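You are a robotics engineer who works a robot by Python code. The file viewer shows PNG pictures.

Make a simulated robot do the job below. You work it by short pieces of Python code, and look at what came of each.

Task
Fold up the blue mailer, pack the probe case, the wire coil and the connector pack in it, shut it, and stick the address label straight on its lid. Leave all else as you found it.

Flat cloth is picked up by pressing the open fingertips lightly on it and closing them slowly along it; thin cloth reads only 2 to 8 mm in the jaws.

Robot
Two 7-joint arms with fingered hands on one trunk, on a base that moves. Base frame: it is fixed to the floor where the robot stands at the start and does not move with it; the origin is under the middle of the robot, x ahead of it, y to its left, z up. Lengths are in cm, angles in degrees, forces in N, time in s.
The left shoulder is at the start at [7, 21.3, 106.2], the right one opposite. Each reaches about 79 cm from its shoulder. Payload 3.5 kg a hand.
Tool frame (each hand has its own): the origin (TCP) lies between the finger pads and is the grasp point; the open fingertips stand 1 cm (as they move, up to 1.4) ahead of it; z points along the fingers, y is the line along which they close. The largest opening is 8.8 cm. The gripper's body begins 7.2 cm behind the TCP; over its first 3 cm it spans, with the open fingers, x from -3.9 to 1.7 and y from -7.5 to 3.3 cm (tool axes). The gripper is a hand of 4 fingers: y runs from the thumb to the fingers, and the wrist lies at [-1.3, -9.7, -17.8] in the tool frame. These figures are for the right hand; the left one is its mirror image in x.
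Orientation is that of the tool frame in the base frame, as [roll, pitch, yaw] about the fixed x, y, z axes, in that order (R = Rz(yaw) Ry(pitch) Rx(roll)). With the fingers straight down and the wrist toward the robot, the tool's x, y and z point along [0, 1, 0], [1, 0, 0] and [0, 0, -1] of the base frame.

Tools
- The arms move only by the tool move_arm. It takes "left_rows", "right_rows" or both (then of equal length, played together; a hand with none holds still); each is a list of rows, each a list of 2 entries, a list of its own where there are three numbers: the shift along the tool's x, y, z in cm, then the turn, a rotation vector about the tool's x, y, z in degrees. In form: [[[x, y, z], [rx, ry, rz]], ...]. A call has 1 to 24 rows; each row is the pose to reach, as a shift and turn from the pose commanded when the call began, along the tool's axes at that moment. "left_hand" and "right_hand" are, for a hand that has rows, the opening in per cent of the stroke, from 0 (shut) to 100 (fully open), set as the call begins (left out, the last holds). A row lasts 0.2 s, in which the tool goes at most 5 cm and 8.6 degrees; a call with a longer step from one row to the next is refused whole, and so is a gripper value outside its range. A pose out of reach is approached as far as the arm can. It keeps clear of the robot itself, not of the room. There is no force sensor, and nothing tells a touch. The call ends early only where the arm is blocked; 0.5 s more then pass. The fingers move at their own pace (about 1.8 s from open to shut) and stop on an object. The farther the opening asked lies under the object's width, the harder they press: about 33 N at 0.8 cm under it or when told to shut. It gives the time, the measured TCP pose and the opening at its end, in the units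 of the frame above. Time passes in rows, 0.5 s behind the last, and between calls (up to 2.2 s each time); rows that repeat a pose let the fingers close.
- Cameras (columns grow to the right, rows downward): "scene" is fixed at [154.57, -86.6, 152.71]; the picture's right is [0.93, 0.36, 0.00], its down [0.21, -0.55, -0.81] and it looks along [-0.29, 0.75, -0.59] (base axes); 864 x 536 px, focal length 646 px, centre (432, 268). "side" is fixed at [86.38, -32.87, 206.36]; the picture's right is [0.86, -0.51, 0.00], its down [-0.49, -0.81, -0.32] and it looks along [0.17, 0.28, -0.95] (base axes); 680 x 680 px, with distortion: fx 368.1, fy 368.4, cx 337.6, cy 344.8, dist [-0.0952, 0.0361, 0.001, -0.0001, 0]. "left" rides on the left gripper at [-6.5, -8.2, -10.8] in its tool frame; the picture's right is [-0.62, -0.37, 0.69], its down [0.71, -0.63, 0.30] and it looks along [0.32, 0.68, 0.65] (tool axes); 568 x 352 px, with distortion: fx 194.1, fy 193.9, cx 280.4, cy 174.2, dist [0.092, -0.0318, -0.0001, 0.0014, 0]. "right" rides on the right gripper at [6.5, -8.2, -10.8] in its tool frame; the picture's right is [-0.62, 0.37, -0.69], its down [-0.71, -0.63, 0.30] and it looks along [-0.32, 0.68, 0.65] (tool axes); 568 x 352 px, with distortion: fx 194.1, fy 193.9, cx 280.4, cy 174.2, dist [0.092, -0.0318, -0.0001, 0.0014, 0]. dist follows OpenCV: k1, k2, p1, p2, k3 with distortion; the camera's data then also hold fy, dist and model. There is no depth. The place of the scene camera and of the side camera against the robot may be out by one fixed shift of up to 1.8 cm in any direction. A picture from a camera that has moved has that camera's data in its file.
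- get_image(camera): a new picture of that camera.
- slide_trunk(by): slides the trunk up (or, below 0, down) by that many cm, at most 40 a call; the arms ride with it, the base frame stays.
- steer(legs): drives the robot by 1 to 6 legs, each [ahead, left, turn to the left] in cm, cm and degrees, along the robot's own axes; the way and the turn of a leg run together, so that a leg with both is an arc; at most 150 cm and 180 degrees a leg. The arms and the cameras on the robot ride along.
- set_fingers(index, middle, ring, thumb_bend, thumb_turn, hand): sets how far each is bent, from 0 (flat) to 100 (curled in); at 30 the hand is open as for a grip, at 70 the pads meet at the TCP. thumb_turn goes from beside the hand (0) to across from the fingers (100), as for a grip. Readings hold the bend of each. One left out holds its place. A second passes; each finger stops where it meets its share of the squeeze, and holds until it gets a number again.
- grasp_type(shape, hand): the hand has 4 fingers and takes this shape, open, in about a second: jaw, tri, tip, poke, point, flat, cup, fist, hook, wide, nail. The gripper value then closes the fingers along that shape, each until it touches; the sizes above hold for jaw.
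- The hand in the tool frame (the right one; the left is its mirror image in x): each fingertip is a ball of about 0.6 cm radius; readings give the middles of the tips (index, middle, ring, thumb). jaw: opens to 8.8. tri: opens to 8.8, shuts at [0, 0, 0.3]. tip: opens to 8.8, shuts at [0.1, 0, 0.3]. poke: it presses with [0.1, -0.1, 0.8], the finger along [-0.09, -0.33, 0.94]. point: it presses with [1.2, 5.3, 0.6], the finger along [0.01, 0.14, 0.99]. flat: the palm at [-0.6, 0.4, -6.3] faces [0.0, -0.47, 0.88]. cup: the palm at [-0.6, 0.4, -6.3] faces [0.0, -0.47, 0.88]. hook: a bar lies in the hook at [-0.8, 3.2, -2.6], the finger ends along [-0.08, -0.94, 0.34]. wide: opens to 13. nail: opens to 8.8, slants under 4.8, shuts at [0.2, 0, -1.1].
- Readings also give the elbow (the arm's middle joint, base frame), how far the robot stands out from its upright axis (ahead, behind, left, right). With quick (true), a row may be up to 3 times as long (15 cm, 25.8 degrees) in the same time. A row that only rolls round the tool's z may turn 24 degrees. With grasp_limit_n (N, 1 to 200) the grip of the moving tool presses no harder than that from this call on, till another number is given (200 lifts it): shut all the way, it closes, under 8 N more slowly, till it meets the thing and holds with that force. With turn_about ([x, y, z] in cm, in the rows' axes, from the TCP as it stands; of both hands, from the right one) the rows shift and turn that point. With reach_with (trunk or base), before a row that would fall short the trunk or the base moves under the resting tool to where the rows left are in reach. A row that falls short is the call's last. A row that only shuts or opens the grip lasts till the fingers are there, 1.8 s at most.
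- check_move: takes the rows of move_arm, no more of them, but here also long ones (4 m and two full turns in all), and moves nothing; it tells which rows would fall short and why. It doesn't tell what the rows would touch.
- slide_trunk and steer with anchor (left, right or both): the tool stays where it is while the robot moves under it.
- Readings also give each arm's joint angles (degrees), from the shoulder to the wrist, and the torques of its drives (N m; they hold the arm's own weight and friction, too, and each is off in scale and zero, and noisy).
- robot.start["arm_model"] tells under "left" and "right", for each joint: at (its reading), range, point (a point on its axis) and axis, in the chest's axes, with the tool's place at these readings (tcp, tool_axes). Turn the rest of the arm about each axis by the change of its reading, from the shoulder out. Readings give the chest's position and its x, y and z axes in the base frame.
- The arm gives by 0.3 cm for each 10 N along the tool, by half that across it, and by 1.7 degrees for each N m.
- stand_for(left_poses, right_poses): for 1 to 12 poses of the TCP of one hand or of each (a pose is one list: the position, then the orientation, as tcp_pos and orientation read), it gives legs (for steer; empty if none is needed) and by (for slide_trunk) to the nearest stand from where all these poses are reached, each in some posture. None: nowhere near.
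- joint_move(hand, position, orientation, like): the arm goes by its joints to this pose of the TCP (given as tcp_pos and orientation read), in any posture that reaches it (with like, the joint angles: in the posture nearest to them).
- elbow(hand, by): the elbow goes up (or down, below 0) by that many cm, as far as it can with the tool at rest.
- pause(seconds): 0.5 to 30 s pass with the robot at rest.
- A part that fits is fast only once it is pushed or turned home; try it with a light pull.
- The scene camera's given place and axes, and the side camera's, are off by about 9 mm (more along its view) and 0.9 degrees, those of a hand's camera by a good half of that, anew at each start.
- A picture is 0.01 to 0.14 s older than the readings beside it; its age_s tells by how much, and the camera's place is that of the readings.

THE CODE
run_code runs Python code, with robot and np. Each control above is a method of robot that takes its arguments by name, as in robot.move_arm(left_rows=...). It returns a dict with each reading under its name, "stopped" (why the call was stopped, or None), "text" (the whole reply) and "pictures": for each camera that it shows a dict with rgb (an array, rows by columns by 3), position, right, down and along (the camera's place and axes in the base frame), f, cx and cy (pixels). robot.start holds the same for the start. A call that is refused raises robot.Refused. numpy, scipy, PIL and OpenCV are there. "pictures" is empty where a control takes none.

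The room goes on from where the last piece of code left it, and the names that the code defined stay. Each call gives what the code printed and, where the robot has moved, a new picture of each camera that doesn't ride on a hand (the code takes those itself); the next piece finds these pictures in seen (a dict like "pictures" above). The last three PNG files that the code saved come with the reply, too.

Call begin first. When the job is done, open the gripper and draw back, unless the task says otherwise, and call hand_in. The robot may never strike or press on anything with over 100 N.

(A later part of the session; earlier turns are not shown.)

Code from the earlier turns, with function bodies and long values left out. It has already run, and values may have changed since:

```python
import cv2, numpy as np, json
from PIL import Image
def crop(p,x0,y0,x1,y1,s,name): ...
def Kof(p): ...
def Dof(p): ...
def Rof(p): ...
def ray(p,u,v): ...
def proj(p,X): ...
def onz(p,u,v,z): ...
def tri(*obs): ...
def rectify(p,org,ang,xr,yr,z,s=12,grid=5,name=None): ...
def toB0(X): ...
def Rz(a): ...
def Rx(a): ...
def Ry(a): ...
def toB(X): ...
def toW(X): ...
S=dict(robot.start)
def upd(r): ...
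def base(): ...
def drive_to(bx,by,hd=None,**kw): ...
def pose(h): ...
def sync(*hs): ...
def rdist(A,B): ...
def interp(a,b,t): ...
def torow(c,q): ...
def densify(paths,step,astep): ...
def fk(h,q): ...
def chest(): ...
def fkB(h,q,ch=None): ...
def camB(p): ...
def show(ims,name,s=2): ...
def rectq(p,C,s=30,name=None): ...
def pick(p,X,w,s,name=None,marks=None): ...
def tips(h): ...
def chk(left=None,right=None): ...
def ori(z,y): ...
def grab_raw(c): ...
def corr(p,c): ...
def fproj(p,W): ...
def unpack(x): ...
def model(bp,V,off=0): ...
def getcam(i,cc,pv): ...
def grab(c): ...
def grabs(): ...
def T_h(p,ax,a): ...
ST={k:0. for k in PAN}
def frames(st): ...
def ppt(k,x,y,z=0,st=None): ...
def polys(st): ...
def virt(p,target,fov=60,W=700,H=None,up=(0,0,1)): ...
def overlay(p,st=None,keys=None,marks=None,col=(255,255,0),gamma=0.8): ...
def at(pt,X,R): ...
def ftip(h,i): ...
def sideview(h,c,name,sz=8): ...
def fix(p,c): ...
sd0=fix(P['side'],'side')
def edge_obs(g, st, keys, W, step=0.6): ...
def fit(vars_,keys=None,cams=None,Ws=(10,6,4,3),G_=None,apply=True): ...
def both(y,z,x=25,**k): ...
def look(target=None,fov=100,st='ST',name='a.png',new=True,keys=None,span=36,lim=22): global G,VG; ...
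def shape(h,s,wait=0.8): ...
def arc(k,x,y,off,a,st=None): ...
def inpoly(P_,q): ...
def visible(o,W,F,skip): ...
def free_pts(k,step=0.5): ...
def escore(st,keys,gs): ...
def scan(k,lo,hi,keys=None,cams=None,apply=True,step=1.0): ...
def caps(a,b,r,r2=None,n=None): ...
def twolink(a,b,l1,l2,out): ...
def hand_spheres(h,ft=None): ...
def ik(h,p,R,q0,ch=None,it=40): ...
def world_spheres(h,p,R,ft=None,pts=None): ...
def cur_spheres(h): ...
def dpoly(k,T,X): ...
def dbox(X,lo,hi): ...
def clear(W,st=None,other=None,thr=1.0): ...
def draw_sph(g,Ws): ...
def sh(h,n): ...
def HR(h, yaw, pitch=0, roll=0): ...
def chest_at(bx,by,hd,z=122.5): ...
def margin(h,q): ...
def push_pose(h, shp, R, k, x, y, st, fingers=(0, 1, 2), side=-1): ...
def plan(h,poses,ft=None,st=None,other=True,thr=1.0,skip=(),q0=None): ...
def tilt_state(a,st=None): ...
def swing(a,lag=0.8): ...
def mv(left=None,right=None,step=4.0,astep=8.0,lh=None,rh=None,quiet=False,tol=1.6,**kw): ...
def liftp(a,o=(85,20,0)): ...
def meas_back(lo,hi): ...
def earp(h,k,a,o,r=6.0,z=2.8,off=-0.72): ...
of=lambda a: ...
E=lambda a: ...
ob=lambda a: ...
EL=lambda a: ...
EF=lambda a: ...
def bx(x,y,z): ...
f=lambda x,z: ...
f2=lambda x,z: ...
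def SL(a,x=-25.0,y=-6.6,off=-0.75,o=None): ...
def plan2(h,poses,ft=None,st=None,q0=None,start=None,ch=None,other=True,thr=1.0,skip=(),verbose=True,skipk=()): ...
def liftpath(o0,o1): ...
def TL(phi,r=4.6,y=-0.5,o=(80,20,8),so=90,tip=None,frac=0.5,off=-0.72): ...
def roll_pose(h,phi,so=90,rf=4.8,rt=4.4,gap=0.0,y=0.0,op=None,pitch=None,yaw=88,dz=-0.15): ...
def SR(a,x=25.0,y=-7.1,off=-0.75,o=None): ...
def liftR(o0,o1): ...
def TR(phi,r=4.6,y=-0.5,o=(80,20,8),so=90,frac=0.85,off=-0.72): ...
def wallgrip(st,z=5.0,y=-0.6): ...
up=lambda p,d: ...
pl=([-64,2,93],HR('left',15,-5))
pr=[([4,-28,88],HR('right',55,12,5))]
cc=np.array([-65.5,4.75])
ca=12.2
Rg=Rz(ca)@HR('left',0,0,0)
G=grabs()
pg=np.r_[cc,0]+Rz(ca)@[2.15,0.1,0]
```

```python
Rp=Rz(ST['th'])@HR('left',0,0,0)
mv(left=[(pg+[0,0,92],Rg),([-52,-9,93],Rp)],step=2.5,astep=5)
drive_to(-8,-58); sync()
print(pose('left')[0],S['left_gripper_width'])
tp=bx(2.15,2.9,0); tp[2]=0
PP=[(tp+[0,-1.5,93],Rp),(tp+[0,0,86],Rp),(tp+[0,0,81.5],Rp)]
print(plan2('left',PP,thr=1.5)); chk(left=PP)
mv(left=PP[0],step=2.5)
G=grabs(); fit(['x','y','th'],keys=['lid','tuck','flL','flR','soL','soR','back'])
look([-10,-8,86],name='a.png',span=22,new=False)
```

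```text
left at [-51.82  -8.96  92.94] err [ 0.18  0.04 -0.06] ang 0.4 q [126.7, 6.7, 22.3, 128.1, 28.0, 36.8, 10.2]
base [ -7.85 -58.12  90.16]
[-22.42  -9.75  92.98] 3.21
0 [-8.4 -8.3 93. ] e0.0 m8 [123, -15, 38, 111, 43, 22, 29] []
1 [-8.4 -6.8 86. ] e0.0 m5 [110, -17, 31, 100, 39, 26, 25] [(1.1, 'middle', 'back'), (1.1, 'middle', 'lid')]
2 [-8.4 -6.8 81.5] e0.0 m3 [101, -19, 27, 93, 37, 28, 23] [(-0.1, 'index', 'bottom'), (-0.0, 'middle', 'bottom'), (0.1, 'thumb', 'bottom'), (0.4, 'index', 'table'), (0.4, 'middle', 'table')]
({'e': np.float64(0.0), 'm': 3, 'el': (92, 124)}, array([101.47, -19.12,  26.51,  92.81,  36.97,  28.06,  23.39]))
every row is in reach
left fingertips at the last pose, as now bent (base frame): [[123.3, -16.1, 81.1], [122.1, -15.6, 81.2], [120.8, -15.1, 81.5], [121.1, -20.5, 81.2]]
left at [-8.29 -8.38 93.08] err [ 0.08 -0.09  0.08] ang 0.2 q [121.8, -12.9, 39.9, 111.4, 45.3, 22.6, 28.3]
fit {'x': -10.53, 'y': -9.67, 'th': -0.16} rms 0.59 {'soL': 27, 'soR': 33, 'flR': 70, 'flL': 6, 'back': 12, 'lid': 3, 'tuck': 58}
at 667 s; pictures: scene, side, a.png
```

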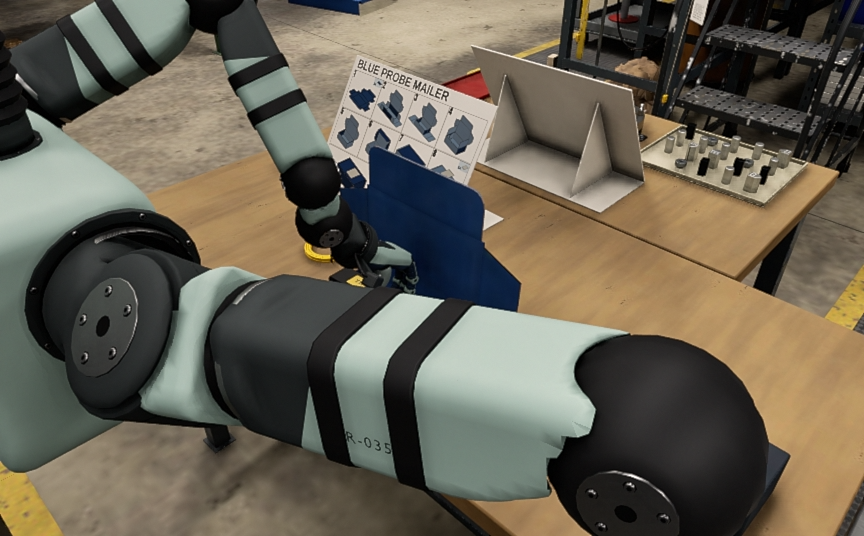

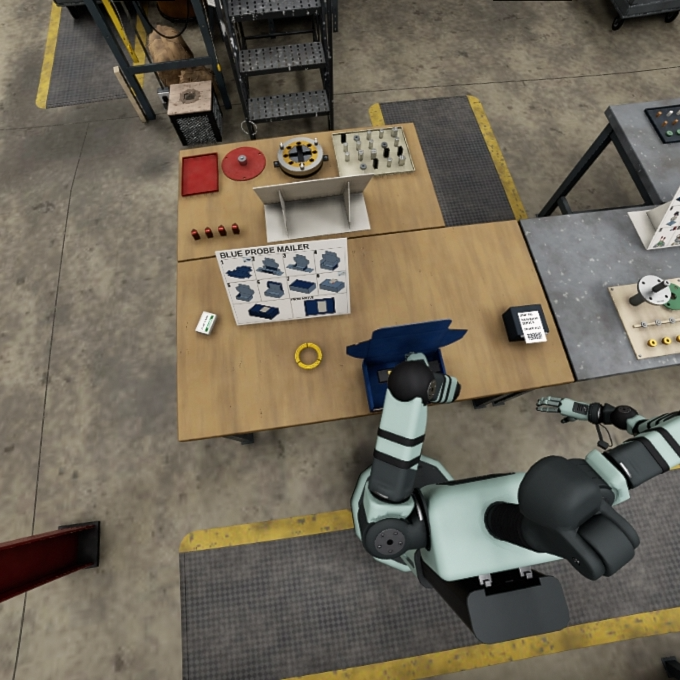

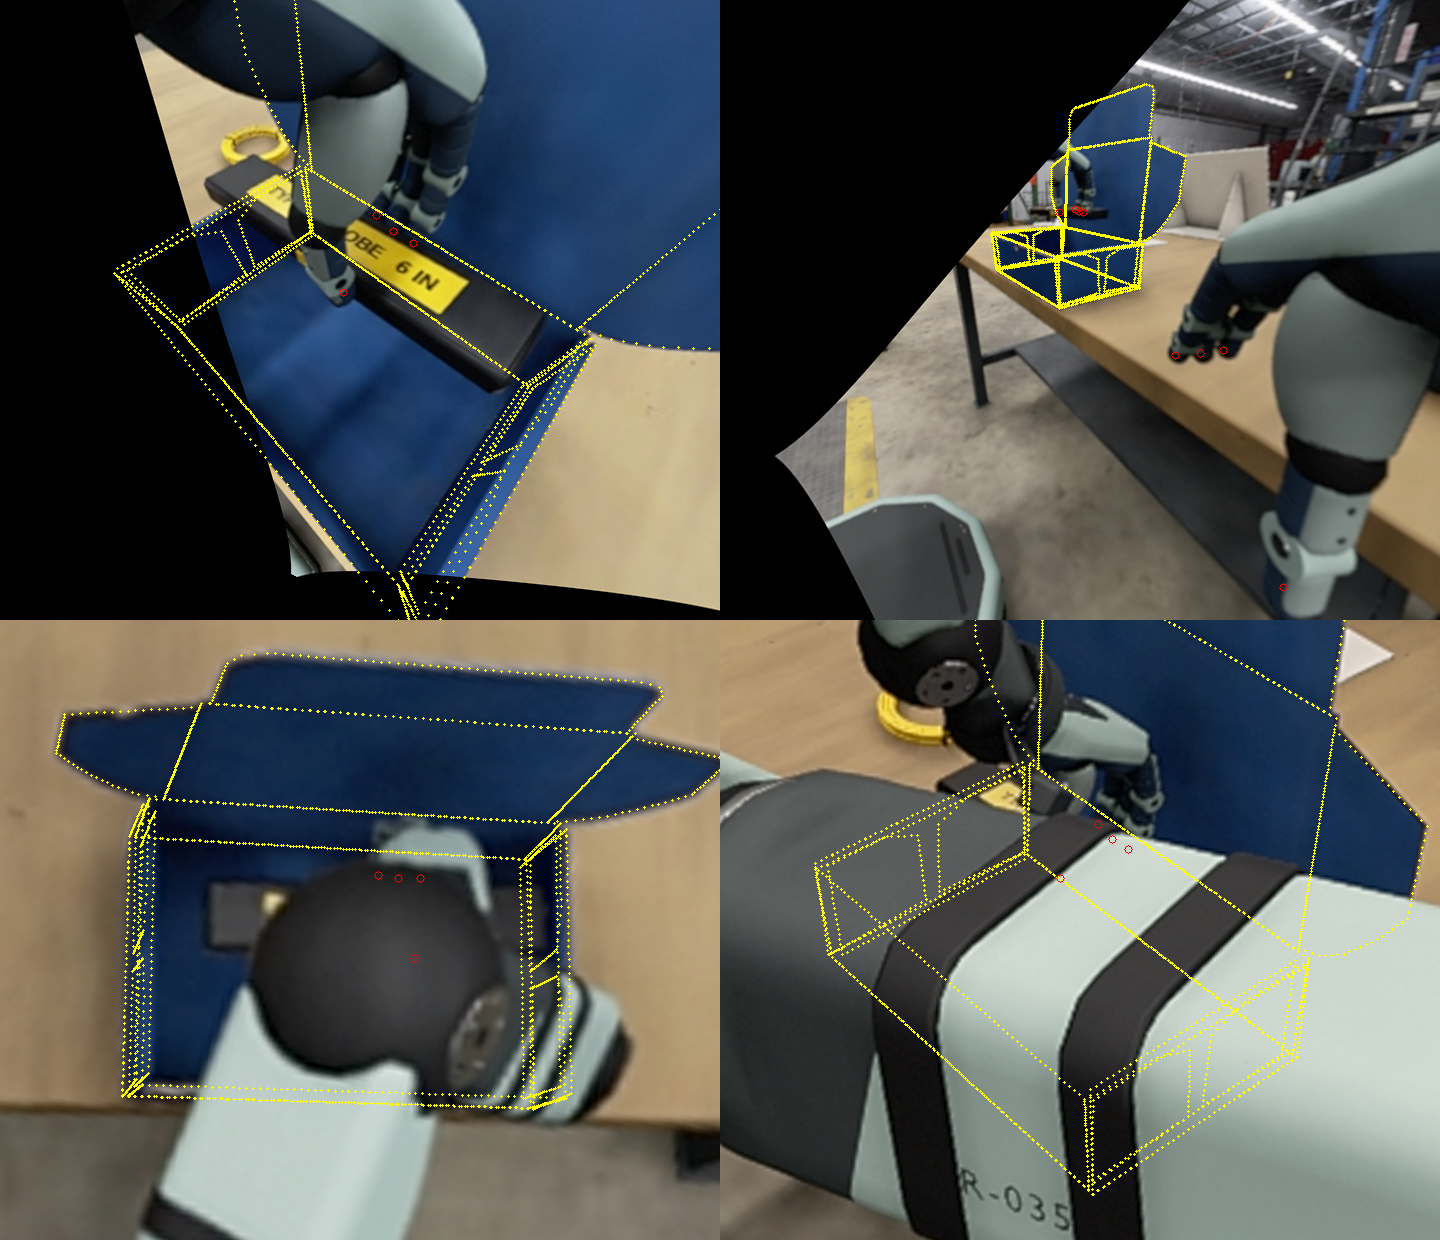

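```python
mv(left=PP[1],step=1.5)
mv(left=PP[2],step=0.7)
print(S['left_gripper_width'])
mv(left=[PP[2]]*3,lh=52)
mv(left=[(tp+[0,0,85],Rp),(tp+[0,-2,91],Rp)],step=1.5)
G=grabs()
look([-10,-8,83],name='a.png',span=22,new=False)
rectify(G['left'],(ST['x'],ST['y']),ST['th'],(-14,14),(-10,10),81.7,s=26,grid=2,name='b.png');
```

```text
left at [-8.3  -6.79 85.88] err [ 0.07  0.   -0.12] ang 0.1 q [107.3, -12.9, 35.6, 100.2, 43.7, 28.8, 21.5]
left at [-8.35 -6.75 81.56] err [0.02 0.04 0.06] ang 0.1 q [98.7, -11.6, 35.3, 93.7, 43.4, 32.5, 16.4]
3.26
left at [-8.34 -6.85 81.45] err [ 0.03 -0.06 -0.05] ang 0.1 q [98.5, -11.7, 35.3, 93.7, 43.6, 32.5, 16.6]
left at [-8.39 -8.88 90.97] err [-0.03 -0.09 -0.03] ang 0.2 q [115.0, -9.2, 44.0, 110.2, 52.0, 27.0, 25.8]
at 673 s; pictures: scene, side, a.png, b.png
```

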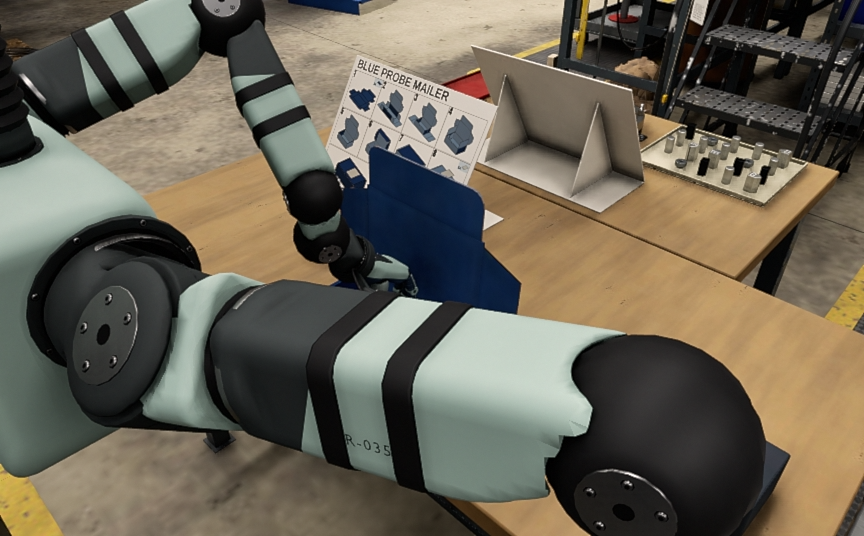

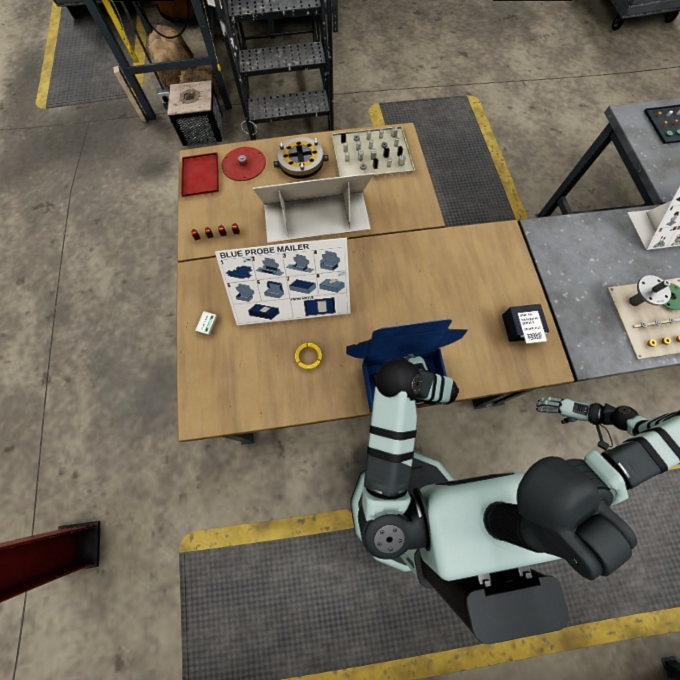

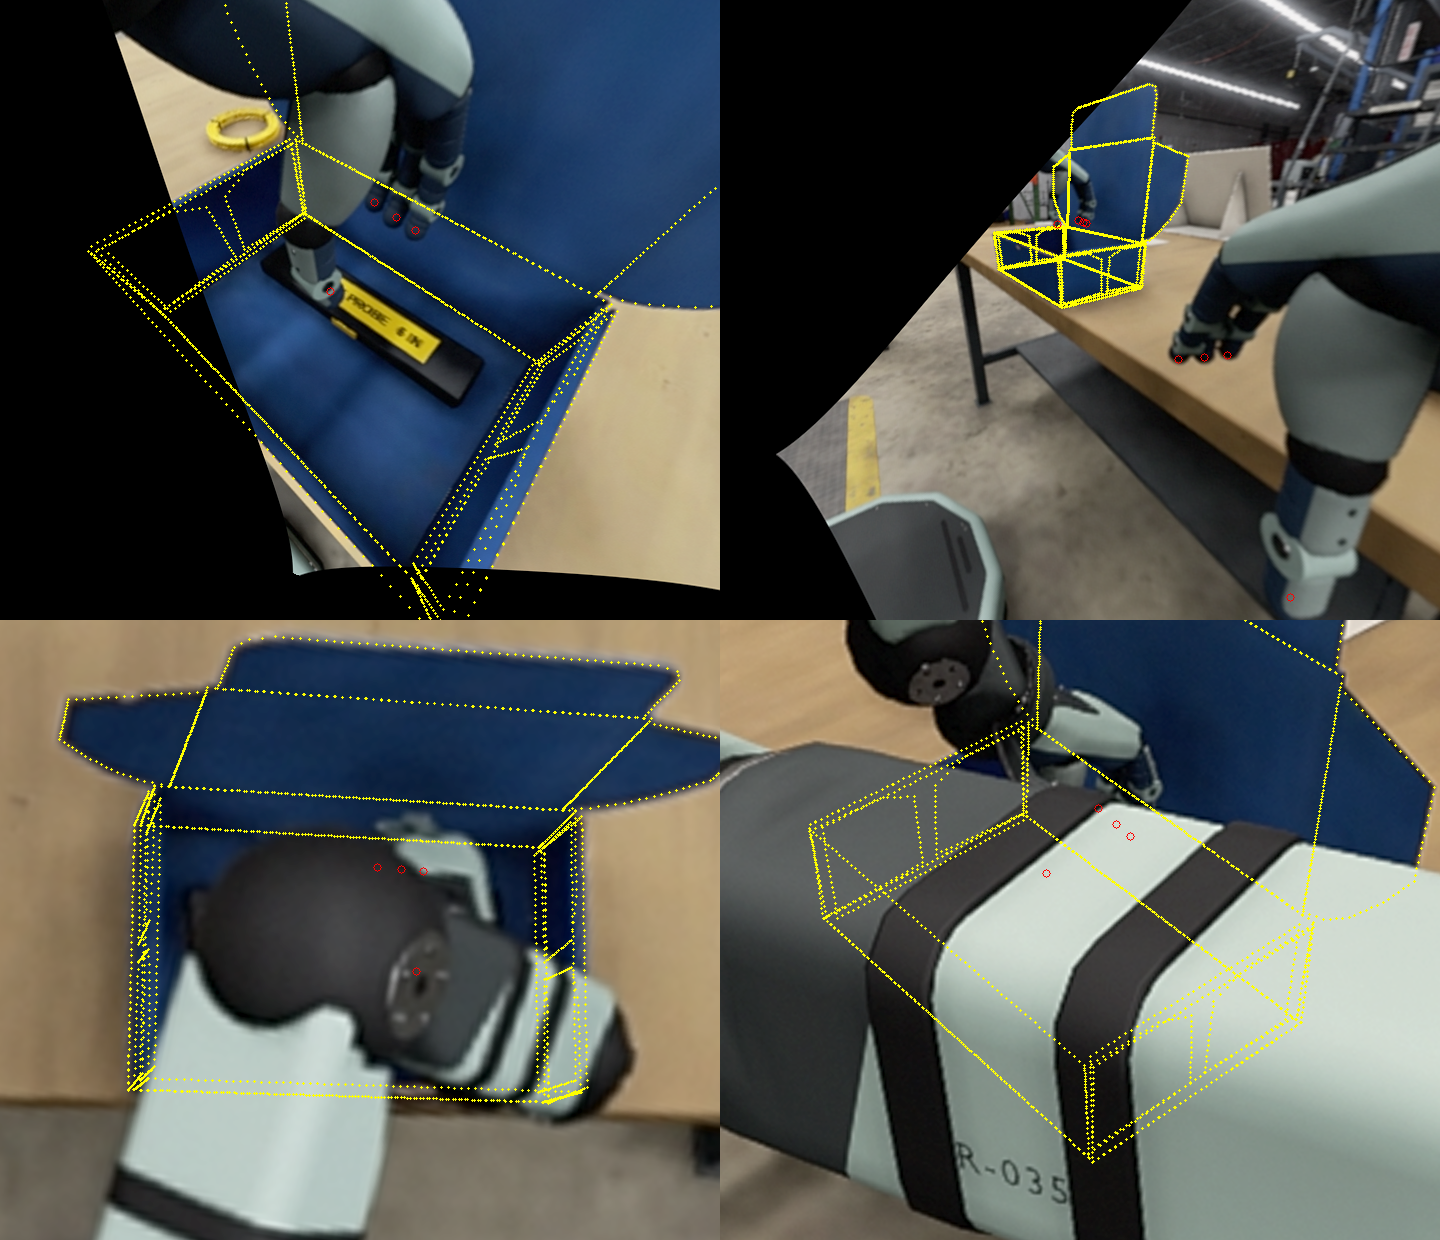

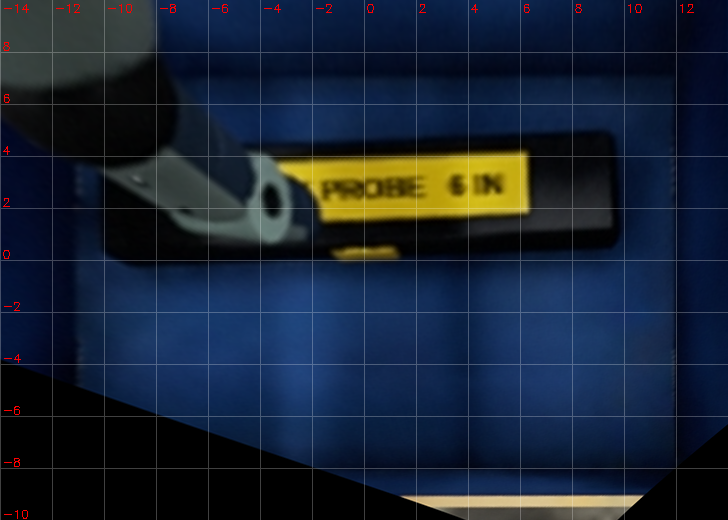

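```python
q=lambda y,z:(bx(0.7,y,0)*[1,1,0]+[0,0,z],Rp)
ft=sh('left','shut')+(sh('left','jaw')-sh('left','shut'))*0.35
NP=[q(-2.2,89.5),q(-2.2,81.65),q(1.25,81.65)]
plan2('left',NP,ft=ft,thr=1.2)
mv(left=NP[0],lh=35,step=2)
mv(left=NP[1],step=1.5)
mv(left=NP[2],step=0.6)
mv(left=[q(0.3,82),q(0,91)],step=2)
G=grabs(); fit(['x','y','th'],keys=['lid','tuck','flL','flR','soL','soR','back'])
rectify(G['left'],(ST['x'],ST['y']),ST['th'],(-14,14),(-10,10),81.7,s=26,grid=2,name='b.png');
```

```text
0 [ -9.8 -11.9  89.5] e0.0 m13 [113, -10, 43, 116, 54, 33, 32] []
1 [ -9.8 -11.9  81.6] e0.0 m9 [100, -13, 35, 105, 49, 39, 28] [(0.3, 'index', 'bottom'), (0.3, 'middle', 'bottom'), (0.3, 'thumb', 'bottom'), (0.6, 'ring', 'bottom'), (0.7, 'index', 'table')]
2 [-9.8 -8.4 81.6] e0.0 m10 [100, -12, 33, 99, 43, 35, 20] [(0.3, 'index', 'bottom'), (0.3, 'middle', 'bottom'), (0.3, 'thumb', 'bottom'), (0.6, 'ring', 'bottom'), (0.7, 'index', 'table')]
left at [ -9.79 -11.88  89.45] err [ 0.05 -0.01 -0.05] ang 0.1 q [113.1, -10.3, 43.0, 116.1, 55.1, 32.4, 32.9]
left at [-10.   -12.03  81.94] err [-0.16 -0.16  0.29] ang 0.5 q [98.6, -12.6, 36.0, 104.6, 51.2, 39.9, 27.8]
left at [-9.73 -8.41 81.86] err [0.1  0.01 0.21] ang 0.7 q [99.5, -11.2, 34.1, 98.9, 44.4, 36.0, 19.8]
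left at [-9.82 -9.86 90.98] err [ 0.02 -0.19 -0.02] ang 0.3 q [115.5, -8.7, 42.4, 113.7, 51.7, 29.5, 27.9]
fit {'x': -10.43, 'y': -8.88, 'th': -0.07} rms 0.56 {'soL': 38, 'soR': 33, 'flR': 72, 'back': 11, 'lid': 7, 'tuck': 78, 'flL': 3}
at 679 s; pictures: scene, side, b.png
```

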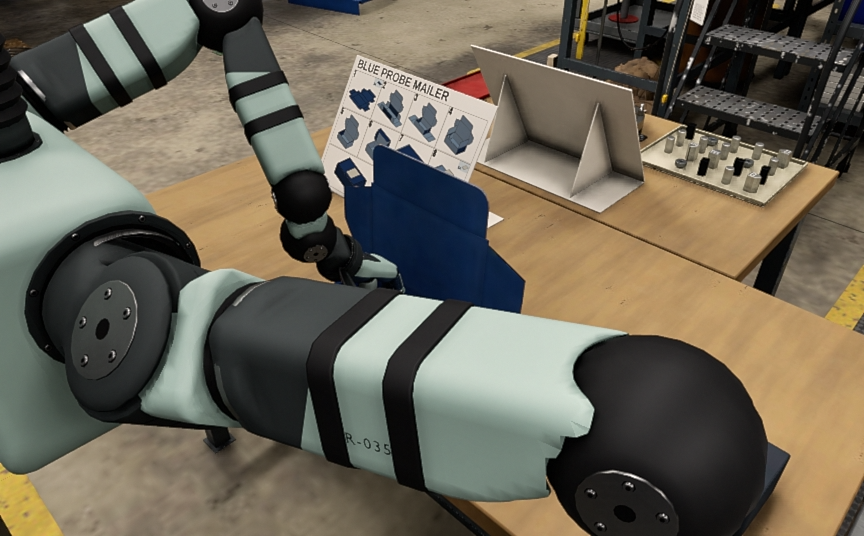

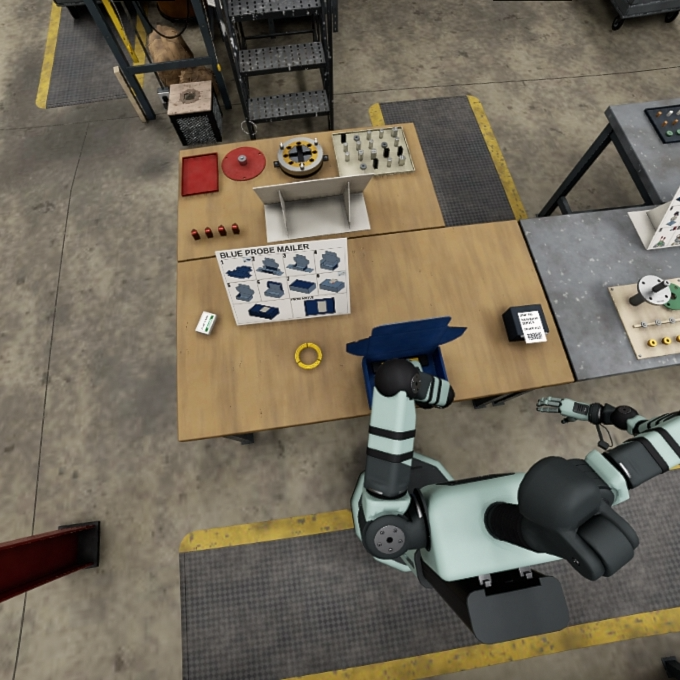

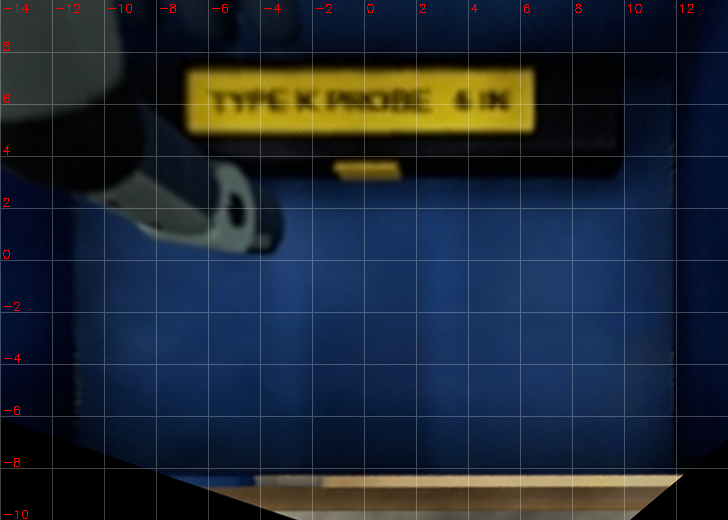

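```python
co=np.array([-41.7,4.6]); Rc=HR('left',25,0,0)
PC=[([-16,-12,94],HR('left',10,0)),([-36,-9,94],HR('left',25,0)),(np.r_[co,88],Rc)]
print(plan2('left',PC+[(np.r_[co,81],Rc)],thr=2)); chk(left=PC+[(np.r_[co,81],Rc)])
mv(left=PC,step=3.5)
shape('left','wide')
for o in (100,85,72):
    mv(left=[PC[-1]]*3,lh=o,quiet=True); print(o,S['left_gripper_width'],S['left_fingertips'])
mv(left=[PC[-1]]*3,lh=95,quiet=True)
G=grabs()
rectify(G['left'],co,0,(-10,10),(-10,10),81.0,s=30,grid=2,name='a.png')
rectify(sd0,co,0,(-10,10),(-10,10),81.0,s=30,grid=2,name='b.png');
```

```text
0 [-16. -12.  94.] e0.0 m14 [123, 7, 36, 129, 38, 38, 7] []
1 [-36.  -9.  94.] e0.0 m13 [136, 53, 6, 120, 5, 12, -69] []
2 [-41.7   4.6  88. ] e0.0 m30 [106, 41, 20, 74, -5, -11, -64] []
3 [-41.7   4.6  81. ] e0.0 m59 [90, 37, 24, 62, -10, -11, -63] [(-0.7, 'thumb', 'coil'), (-0.6, 'index', 'coil'), (-0.6, 'middle', 'coil'), (-0.6, 'ring', 'coil'), (0.0, 'middle', 'table')]
({'e': np.float64(0.0), 'm': 13, 'el': (61, 130)}, array([ 90.48,  37.26,  24.13,  61.88, -10.43, -10.57, -62.72]))
every row is in reach
left fingertips at the last pose, as now bent (base frame): [[97.5, 6.3, 80.8], [96.6, 7.4, 80.8], [95.7, 8.5, 81.1], [94.0, 3.8, 80.8]]
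left at [-41.74   4.62  88.09] err [-0.04  0.02  0.09] ang 0.1 q [108.1, 38.4, 14.1, 75.6, -9.1, -9.6, -60.1]
100 12.92 [[-0.48, 7.11, -1.18], [0.88, 7.12, -1.16], [2.31, 7.12, -1.45], [-0.13, -6.96, -1.3]]
85 11.04 [[-0.48, 6.07, -0.36], [0.88, 6.12, -0.28], [2.24, 6.24, -0.72], [-0.01, -6.11, -0.48]]
72 9.23 [[-0.6, 5.28, 0.05], [0.93, 5.31, 0.13], [2.36, 5.38, -0.16], [0.05, -5.25, 0.06]]
at 695 s; pictures: scene, side, a.png, b.png
```

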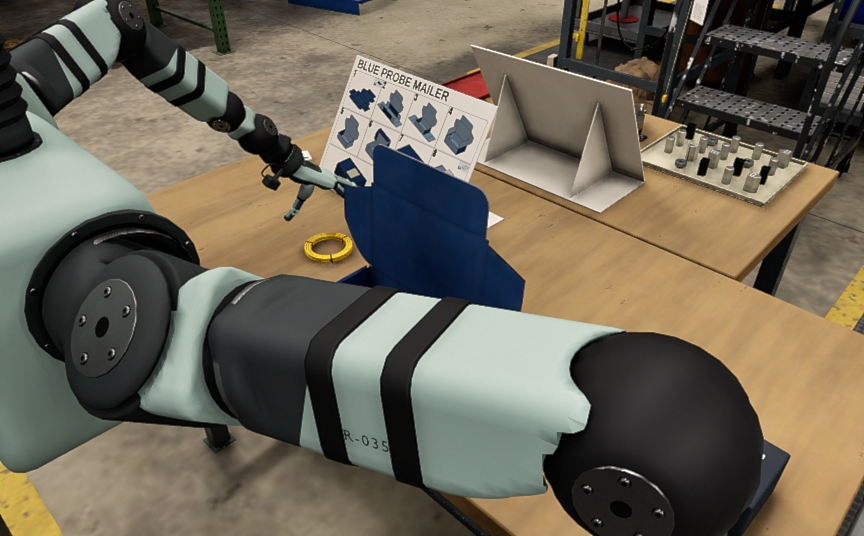

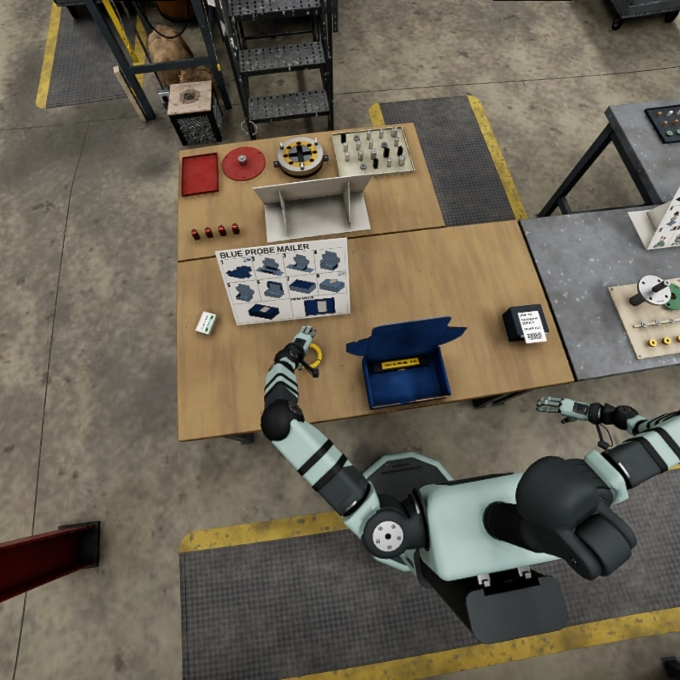

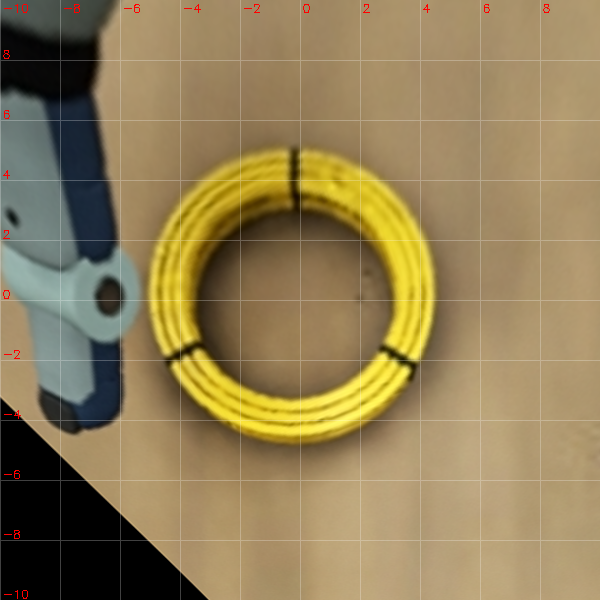

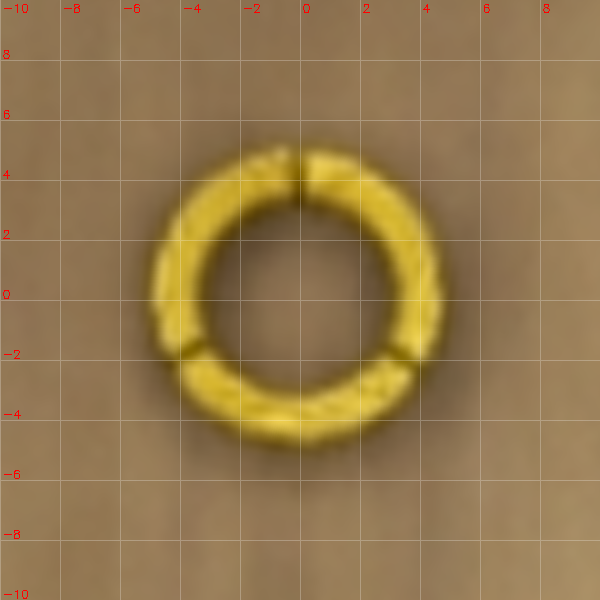

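```python
shape('left','jaw')
co=np.array([-41.9,4.75]); Rc=HR('left',35,0,0)
cpt=np.array([0.45,-4.1,0])   # coil centre in the tool frame
pc=lambda z:(np.r_[co,z]-Rc@cpt,Rc)
print(plan2('left',[pc(86),pc(81)],ft=sh('left','jaw')*[1,0.45,1],thr=2)); chk(left=[pc(86),pc(81)])
mv(left=pc(85),lh=36,step=2)
mv(left=[pc(82),pc(81.0)],step=0.8)
print(tips('left').round(2))
mv(left=[pc(81.0)]*5,lh=0,grasp_limit_n=18)
upd(robot.pause(seconds=0.5))
print(S['left_gripper_width'],tips('left').round(2))
mv(left=pc(84),step=0.7)
print(S['left_gripper_width'])
look(np.r_[co,83],name='a.png',span=14,fov=80,st=None)
```

```text
0 [-39.2   7.9  86. ] e0.0 m54 [96, 32, 19, 57, -14, -22, -61] []
1 [-39.2   7.9  81. ] e0.0 m42 [84, 29, 23, 44, -17, -23, -60] [(-0.6, 'index', 'coil'), (-0.6, 'thumb', 'coil'), (-0.4, 'middle', 'coil'), (0.0, 'middle', 'table'), (0.1, 'index', 'table')]
({'e': np.float64(0.0), 'm': 42, 'el': (44, 66)}, array([ 84.21,  29.23,  22.92,  44.35, -16.72, -23.43, -60.45]))
left hand would fall short: row 2 (row 2: the arm is stretched; short by 1.0 cm and 0.0 degrees; the last pose is in reach with the trunk moved by -15.0 cm; with reach_with the robot looks for a place from which the rows are in reach)
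left fingertips at the last pose, as now bent (base frame): [[103.5, 9.5, 80.8], [102.9, 10.8, 80.8], [102.3, 12.0, 81.1], [95.0, 4.6, 81.0]]
left at [-39.09   7.76  84.91] err [ 0.09 -0.09 -0.09] ang 0.6 q [94.8, 31.3, 18.2, 55.7, -15.8, -21.7, -60.4]
NOTE {'left hand out of reach, approached as far as the arm can': 'row 6 (row 6: the arm is stretched; short by 0.6 cm and 0.0 degrees)'}
left at [-39.04   7.55  81.59] err [ 0.14 -0.3   0.59] 0.690146629821467 [84.3, 35.0, 39.7, 49.9, -1.3, -24.0, -76.8]
Traceback (most recent call last):
  File "code119", line 7, in <module>
    mv(left=[pc(82),pc(81.0)],step=0.8)
    ~~^^^^^^^^^^^^^^^^^^^^^^^^^^^^^^^^^
  File "code54", line 20, in mv
    sync(*D); raise RuntimeError('short/stopped')
              ^^^^^^^^^^^^^^^^^^^^^^^^^^^^^^^^^^^
RuntimeError: short/stopped
at 702 s; pictures: scene, side
```

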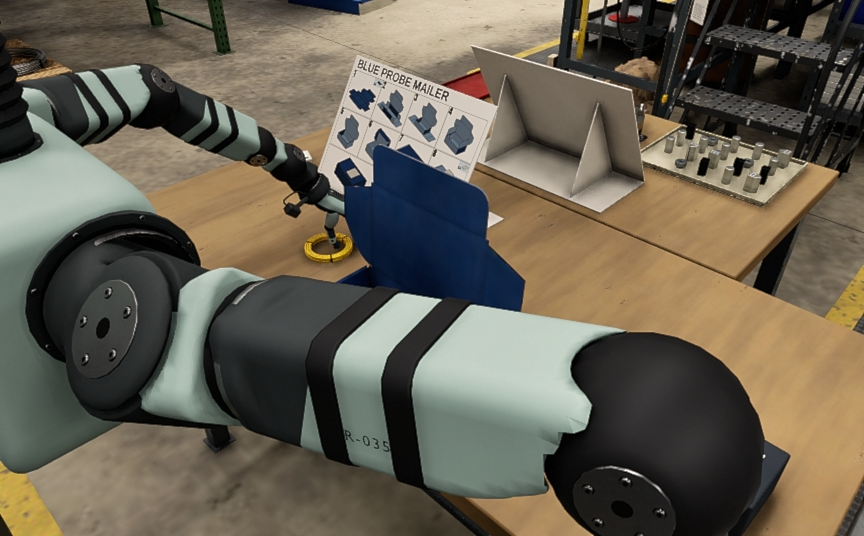

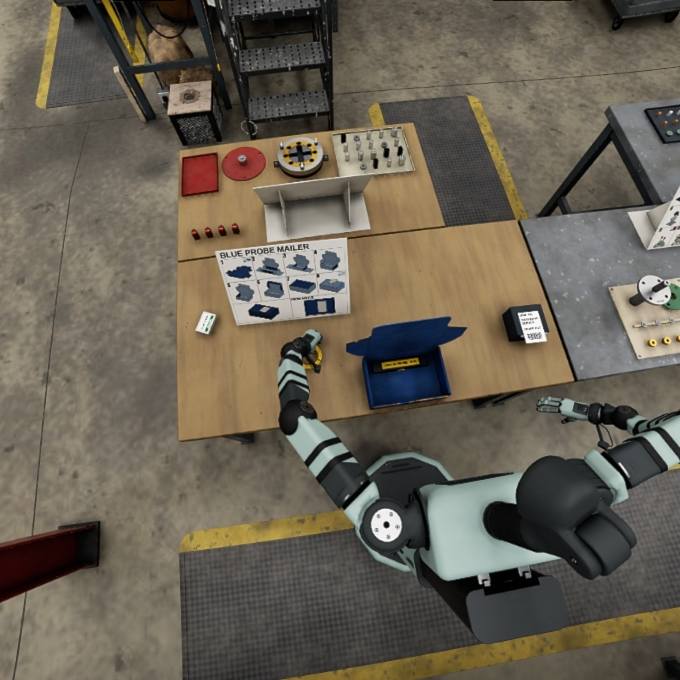

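```python
mv(left=pc(84.5),step=1.5)
upd(robot.slide_trunk(by=-5,anchor='both')); sync()
chk(left=[pc(82),pc(81)])
mv(left=[pc(84),pc(82),pc(81.0)],step=0.8)
print(tips('left').round(2))
mv(left=[pc(81.0)]*5,lh=0,grasp_limit_n=18)
upd(robot.pause(seconds=0.5))
print(S['left_gripper_width'],tips('left').round(2))
mv(left=pc(84),step=0.7)
print(S['left_gripper_width'])
look(np.r_[co,83],name='a.png',span=14,fov=80,st=None)
```

```text
left at [-39.24   7.71  84.57] err [-0.06 -0.14  0.07] ang 0.4 q [91.6, 35.6, 32.3, 56.2, -3.7, -21.6, -72.2]
every row is in reach
left fingertips at the last pose, as now bent (base frame): [[101.3, 8.3, 80.6], [100.5, 9.4, 80.5], [99.8, 10.6, 80.9], [97.3, 6.3, 80.6]]
left at [-39.32   8.08  81.07] err [-0.14  0.23  0.07] ang 0.5 q [94.3, 35.0, 29.4, 57.1, -4.6, -22.5, -70.6]
[[-37.6    9.65  80.74]
 [-38.85  10.28  80.79]
 [-39.85  11.19  81.07]
 [-40.49   6.29  80.66]]
left at [-39.34   8.03  81.07] err [-0.16  0.18  0.07] ang 0.4 q [94.4, 35.0, 29.4, 57.1, -4.5, -22.7, -70.6]
0.43 [[-38.17   8.29  80.78]
 [-39.59   9.23  80.77]
 [-40.99   9.65  81.02]
 [-39.74   7.06  80.76]]
left at [-39.15   7.7   83.93] err [ 0.03 -0.15 -0.07] ang 0.3 q [100.8, 36.4, 27.5, 62.9, -2.4, -21.9, -70.3]
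0.46
at 711 s; pictures: scene, side, a.png
```

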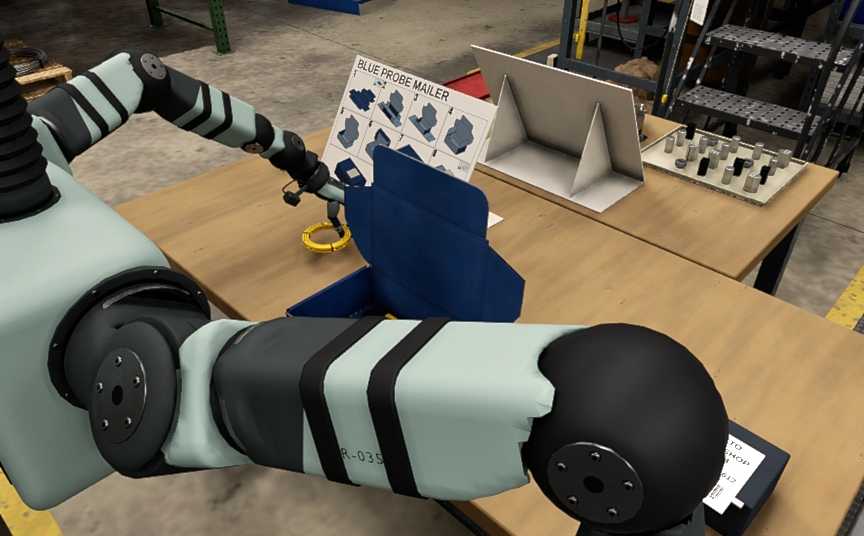

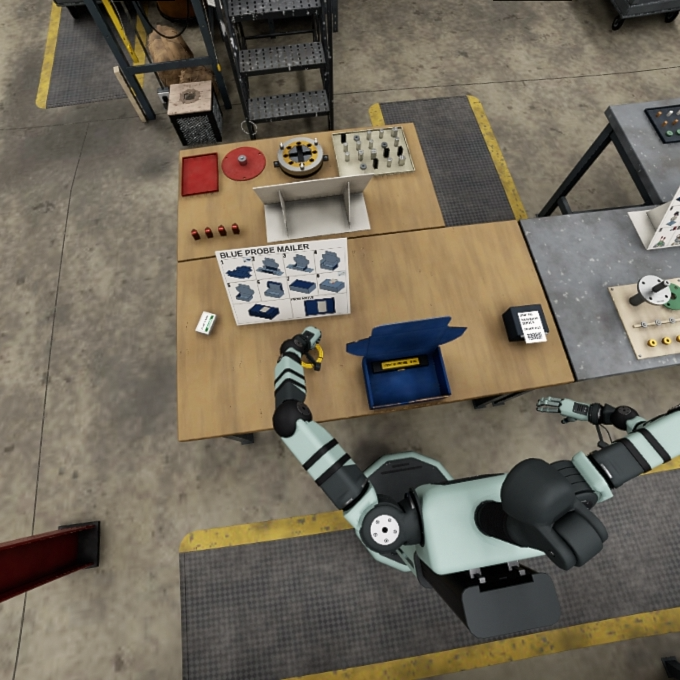

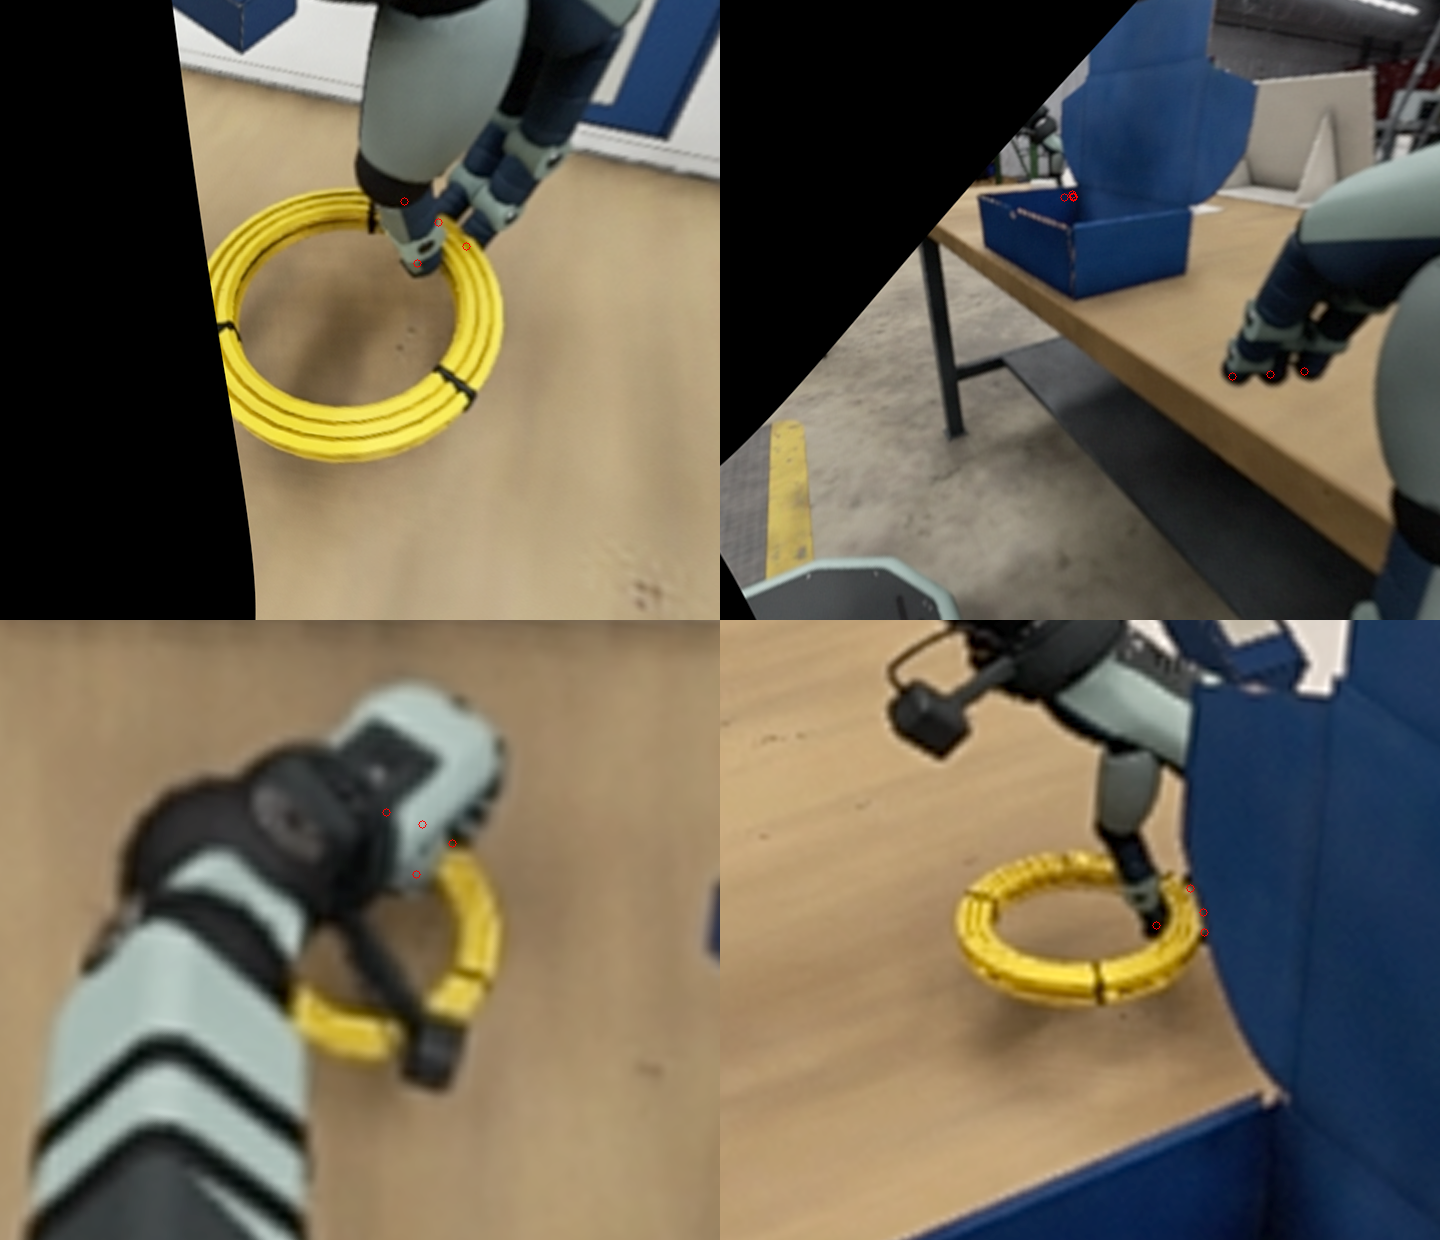

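```python
Rq=Rz(ST['th'])@HR('left',75,0,0)
cb=bx(-5.0,-0.85,0)[:2]
pq=lambda z:(np.r_[cb,z]-Rq@cpt,Rq)
PQ=[pc(91),([-36,-7,93],HR('left',55,0)),pq(93)]
print(plan2('left',PQ+[pq(81.3)],thr=2)); chk(left=PQ+[pq(81.3)])
mv(left=PQ,step=2.5,astep=6)
G=grabs()
rectify(G['left'],(ST['x'],ST['y']),ST['th'],(-14,14),(-10,10),93.0,s=26,grid=2,name='b.png');
look([-14,-9,86],name='a.png',span=20,new=False)
```

```text
0 [-39.2   7.9  91. ] e0.0 m57 [113, 38, 25, 70, 3, -25, -69] []
1 [-36.  -7.  93.] e0.0 m32 [138, 51, 10, 107, 5, -20, -91] []
2 [-11.4  -9.1  93. ] e0.0 m30 [123, 21, 34, 110, 3, -8, -77] []
3 [-11.4  -9.1  81.3] e0.0 m36 [104, 17, 31, 99, -3, -2, -85] [(-0.1, 'index', 'bottom'), (-0.1, 'middle', 'bottom'), (-0.1, 'thumb', 'bottom'), (0.1, 'ring', 'bottom'), (0.3, 'index', 'table')]
({'e': np.float64(0.0), 'm': 30, 'el': (64, 113)}, array([104.28,  16.9 ,  30.77,  98.86,  -3.35,  -1.99, -85.19]))
every row is in reach
left fingertips at the last pose, as now bent (base frame): [[119.1, -19.4, 80.7], [119.2, -18.1, 80.7], [118.9, -16.6, 81.0], [117.2, -18.8, 80.7]]
left at [-11.17  -9.28  92.67] err [ 0.18 -0.17 -0.33] ang 0.4 q [123.7, 20.3, 33.2, 110.9, 2.6, -7.0, -76.6]
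at 715 s; pictures: scene, side, b.png, a.png
```

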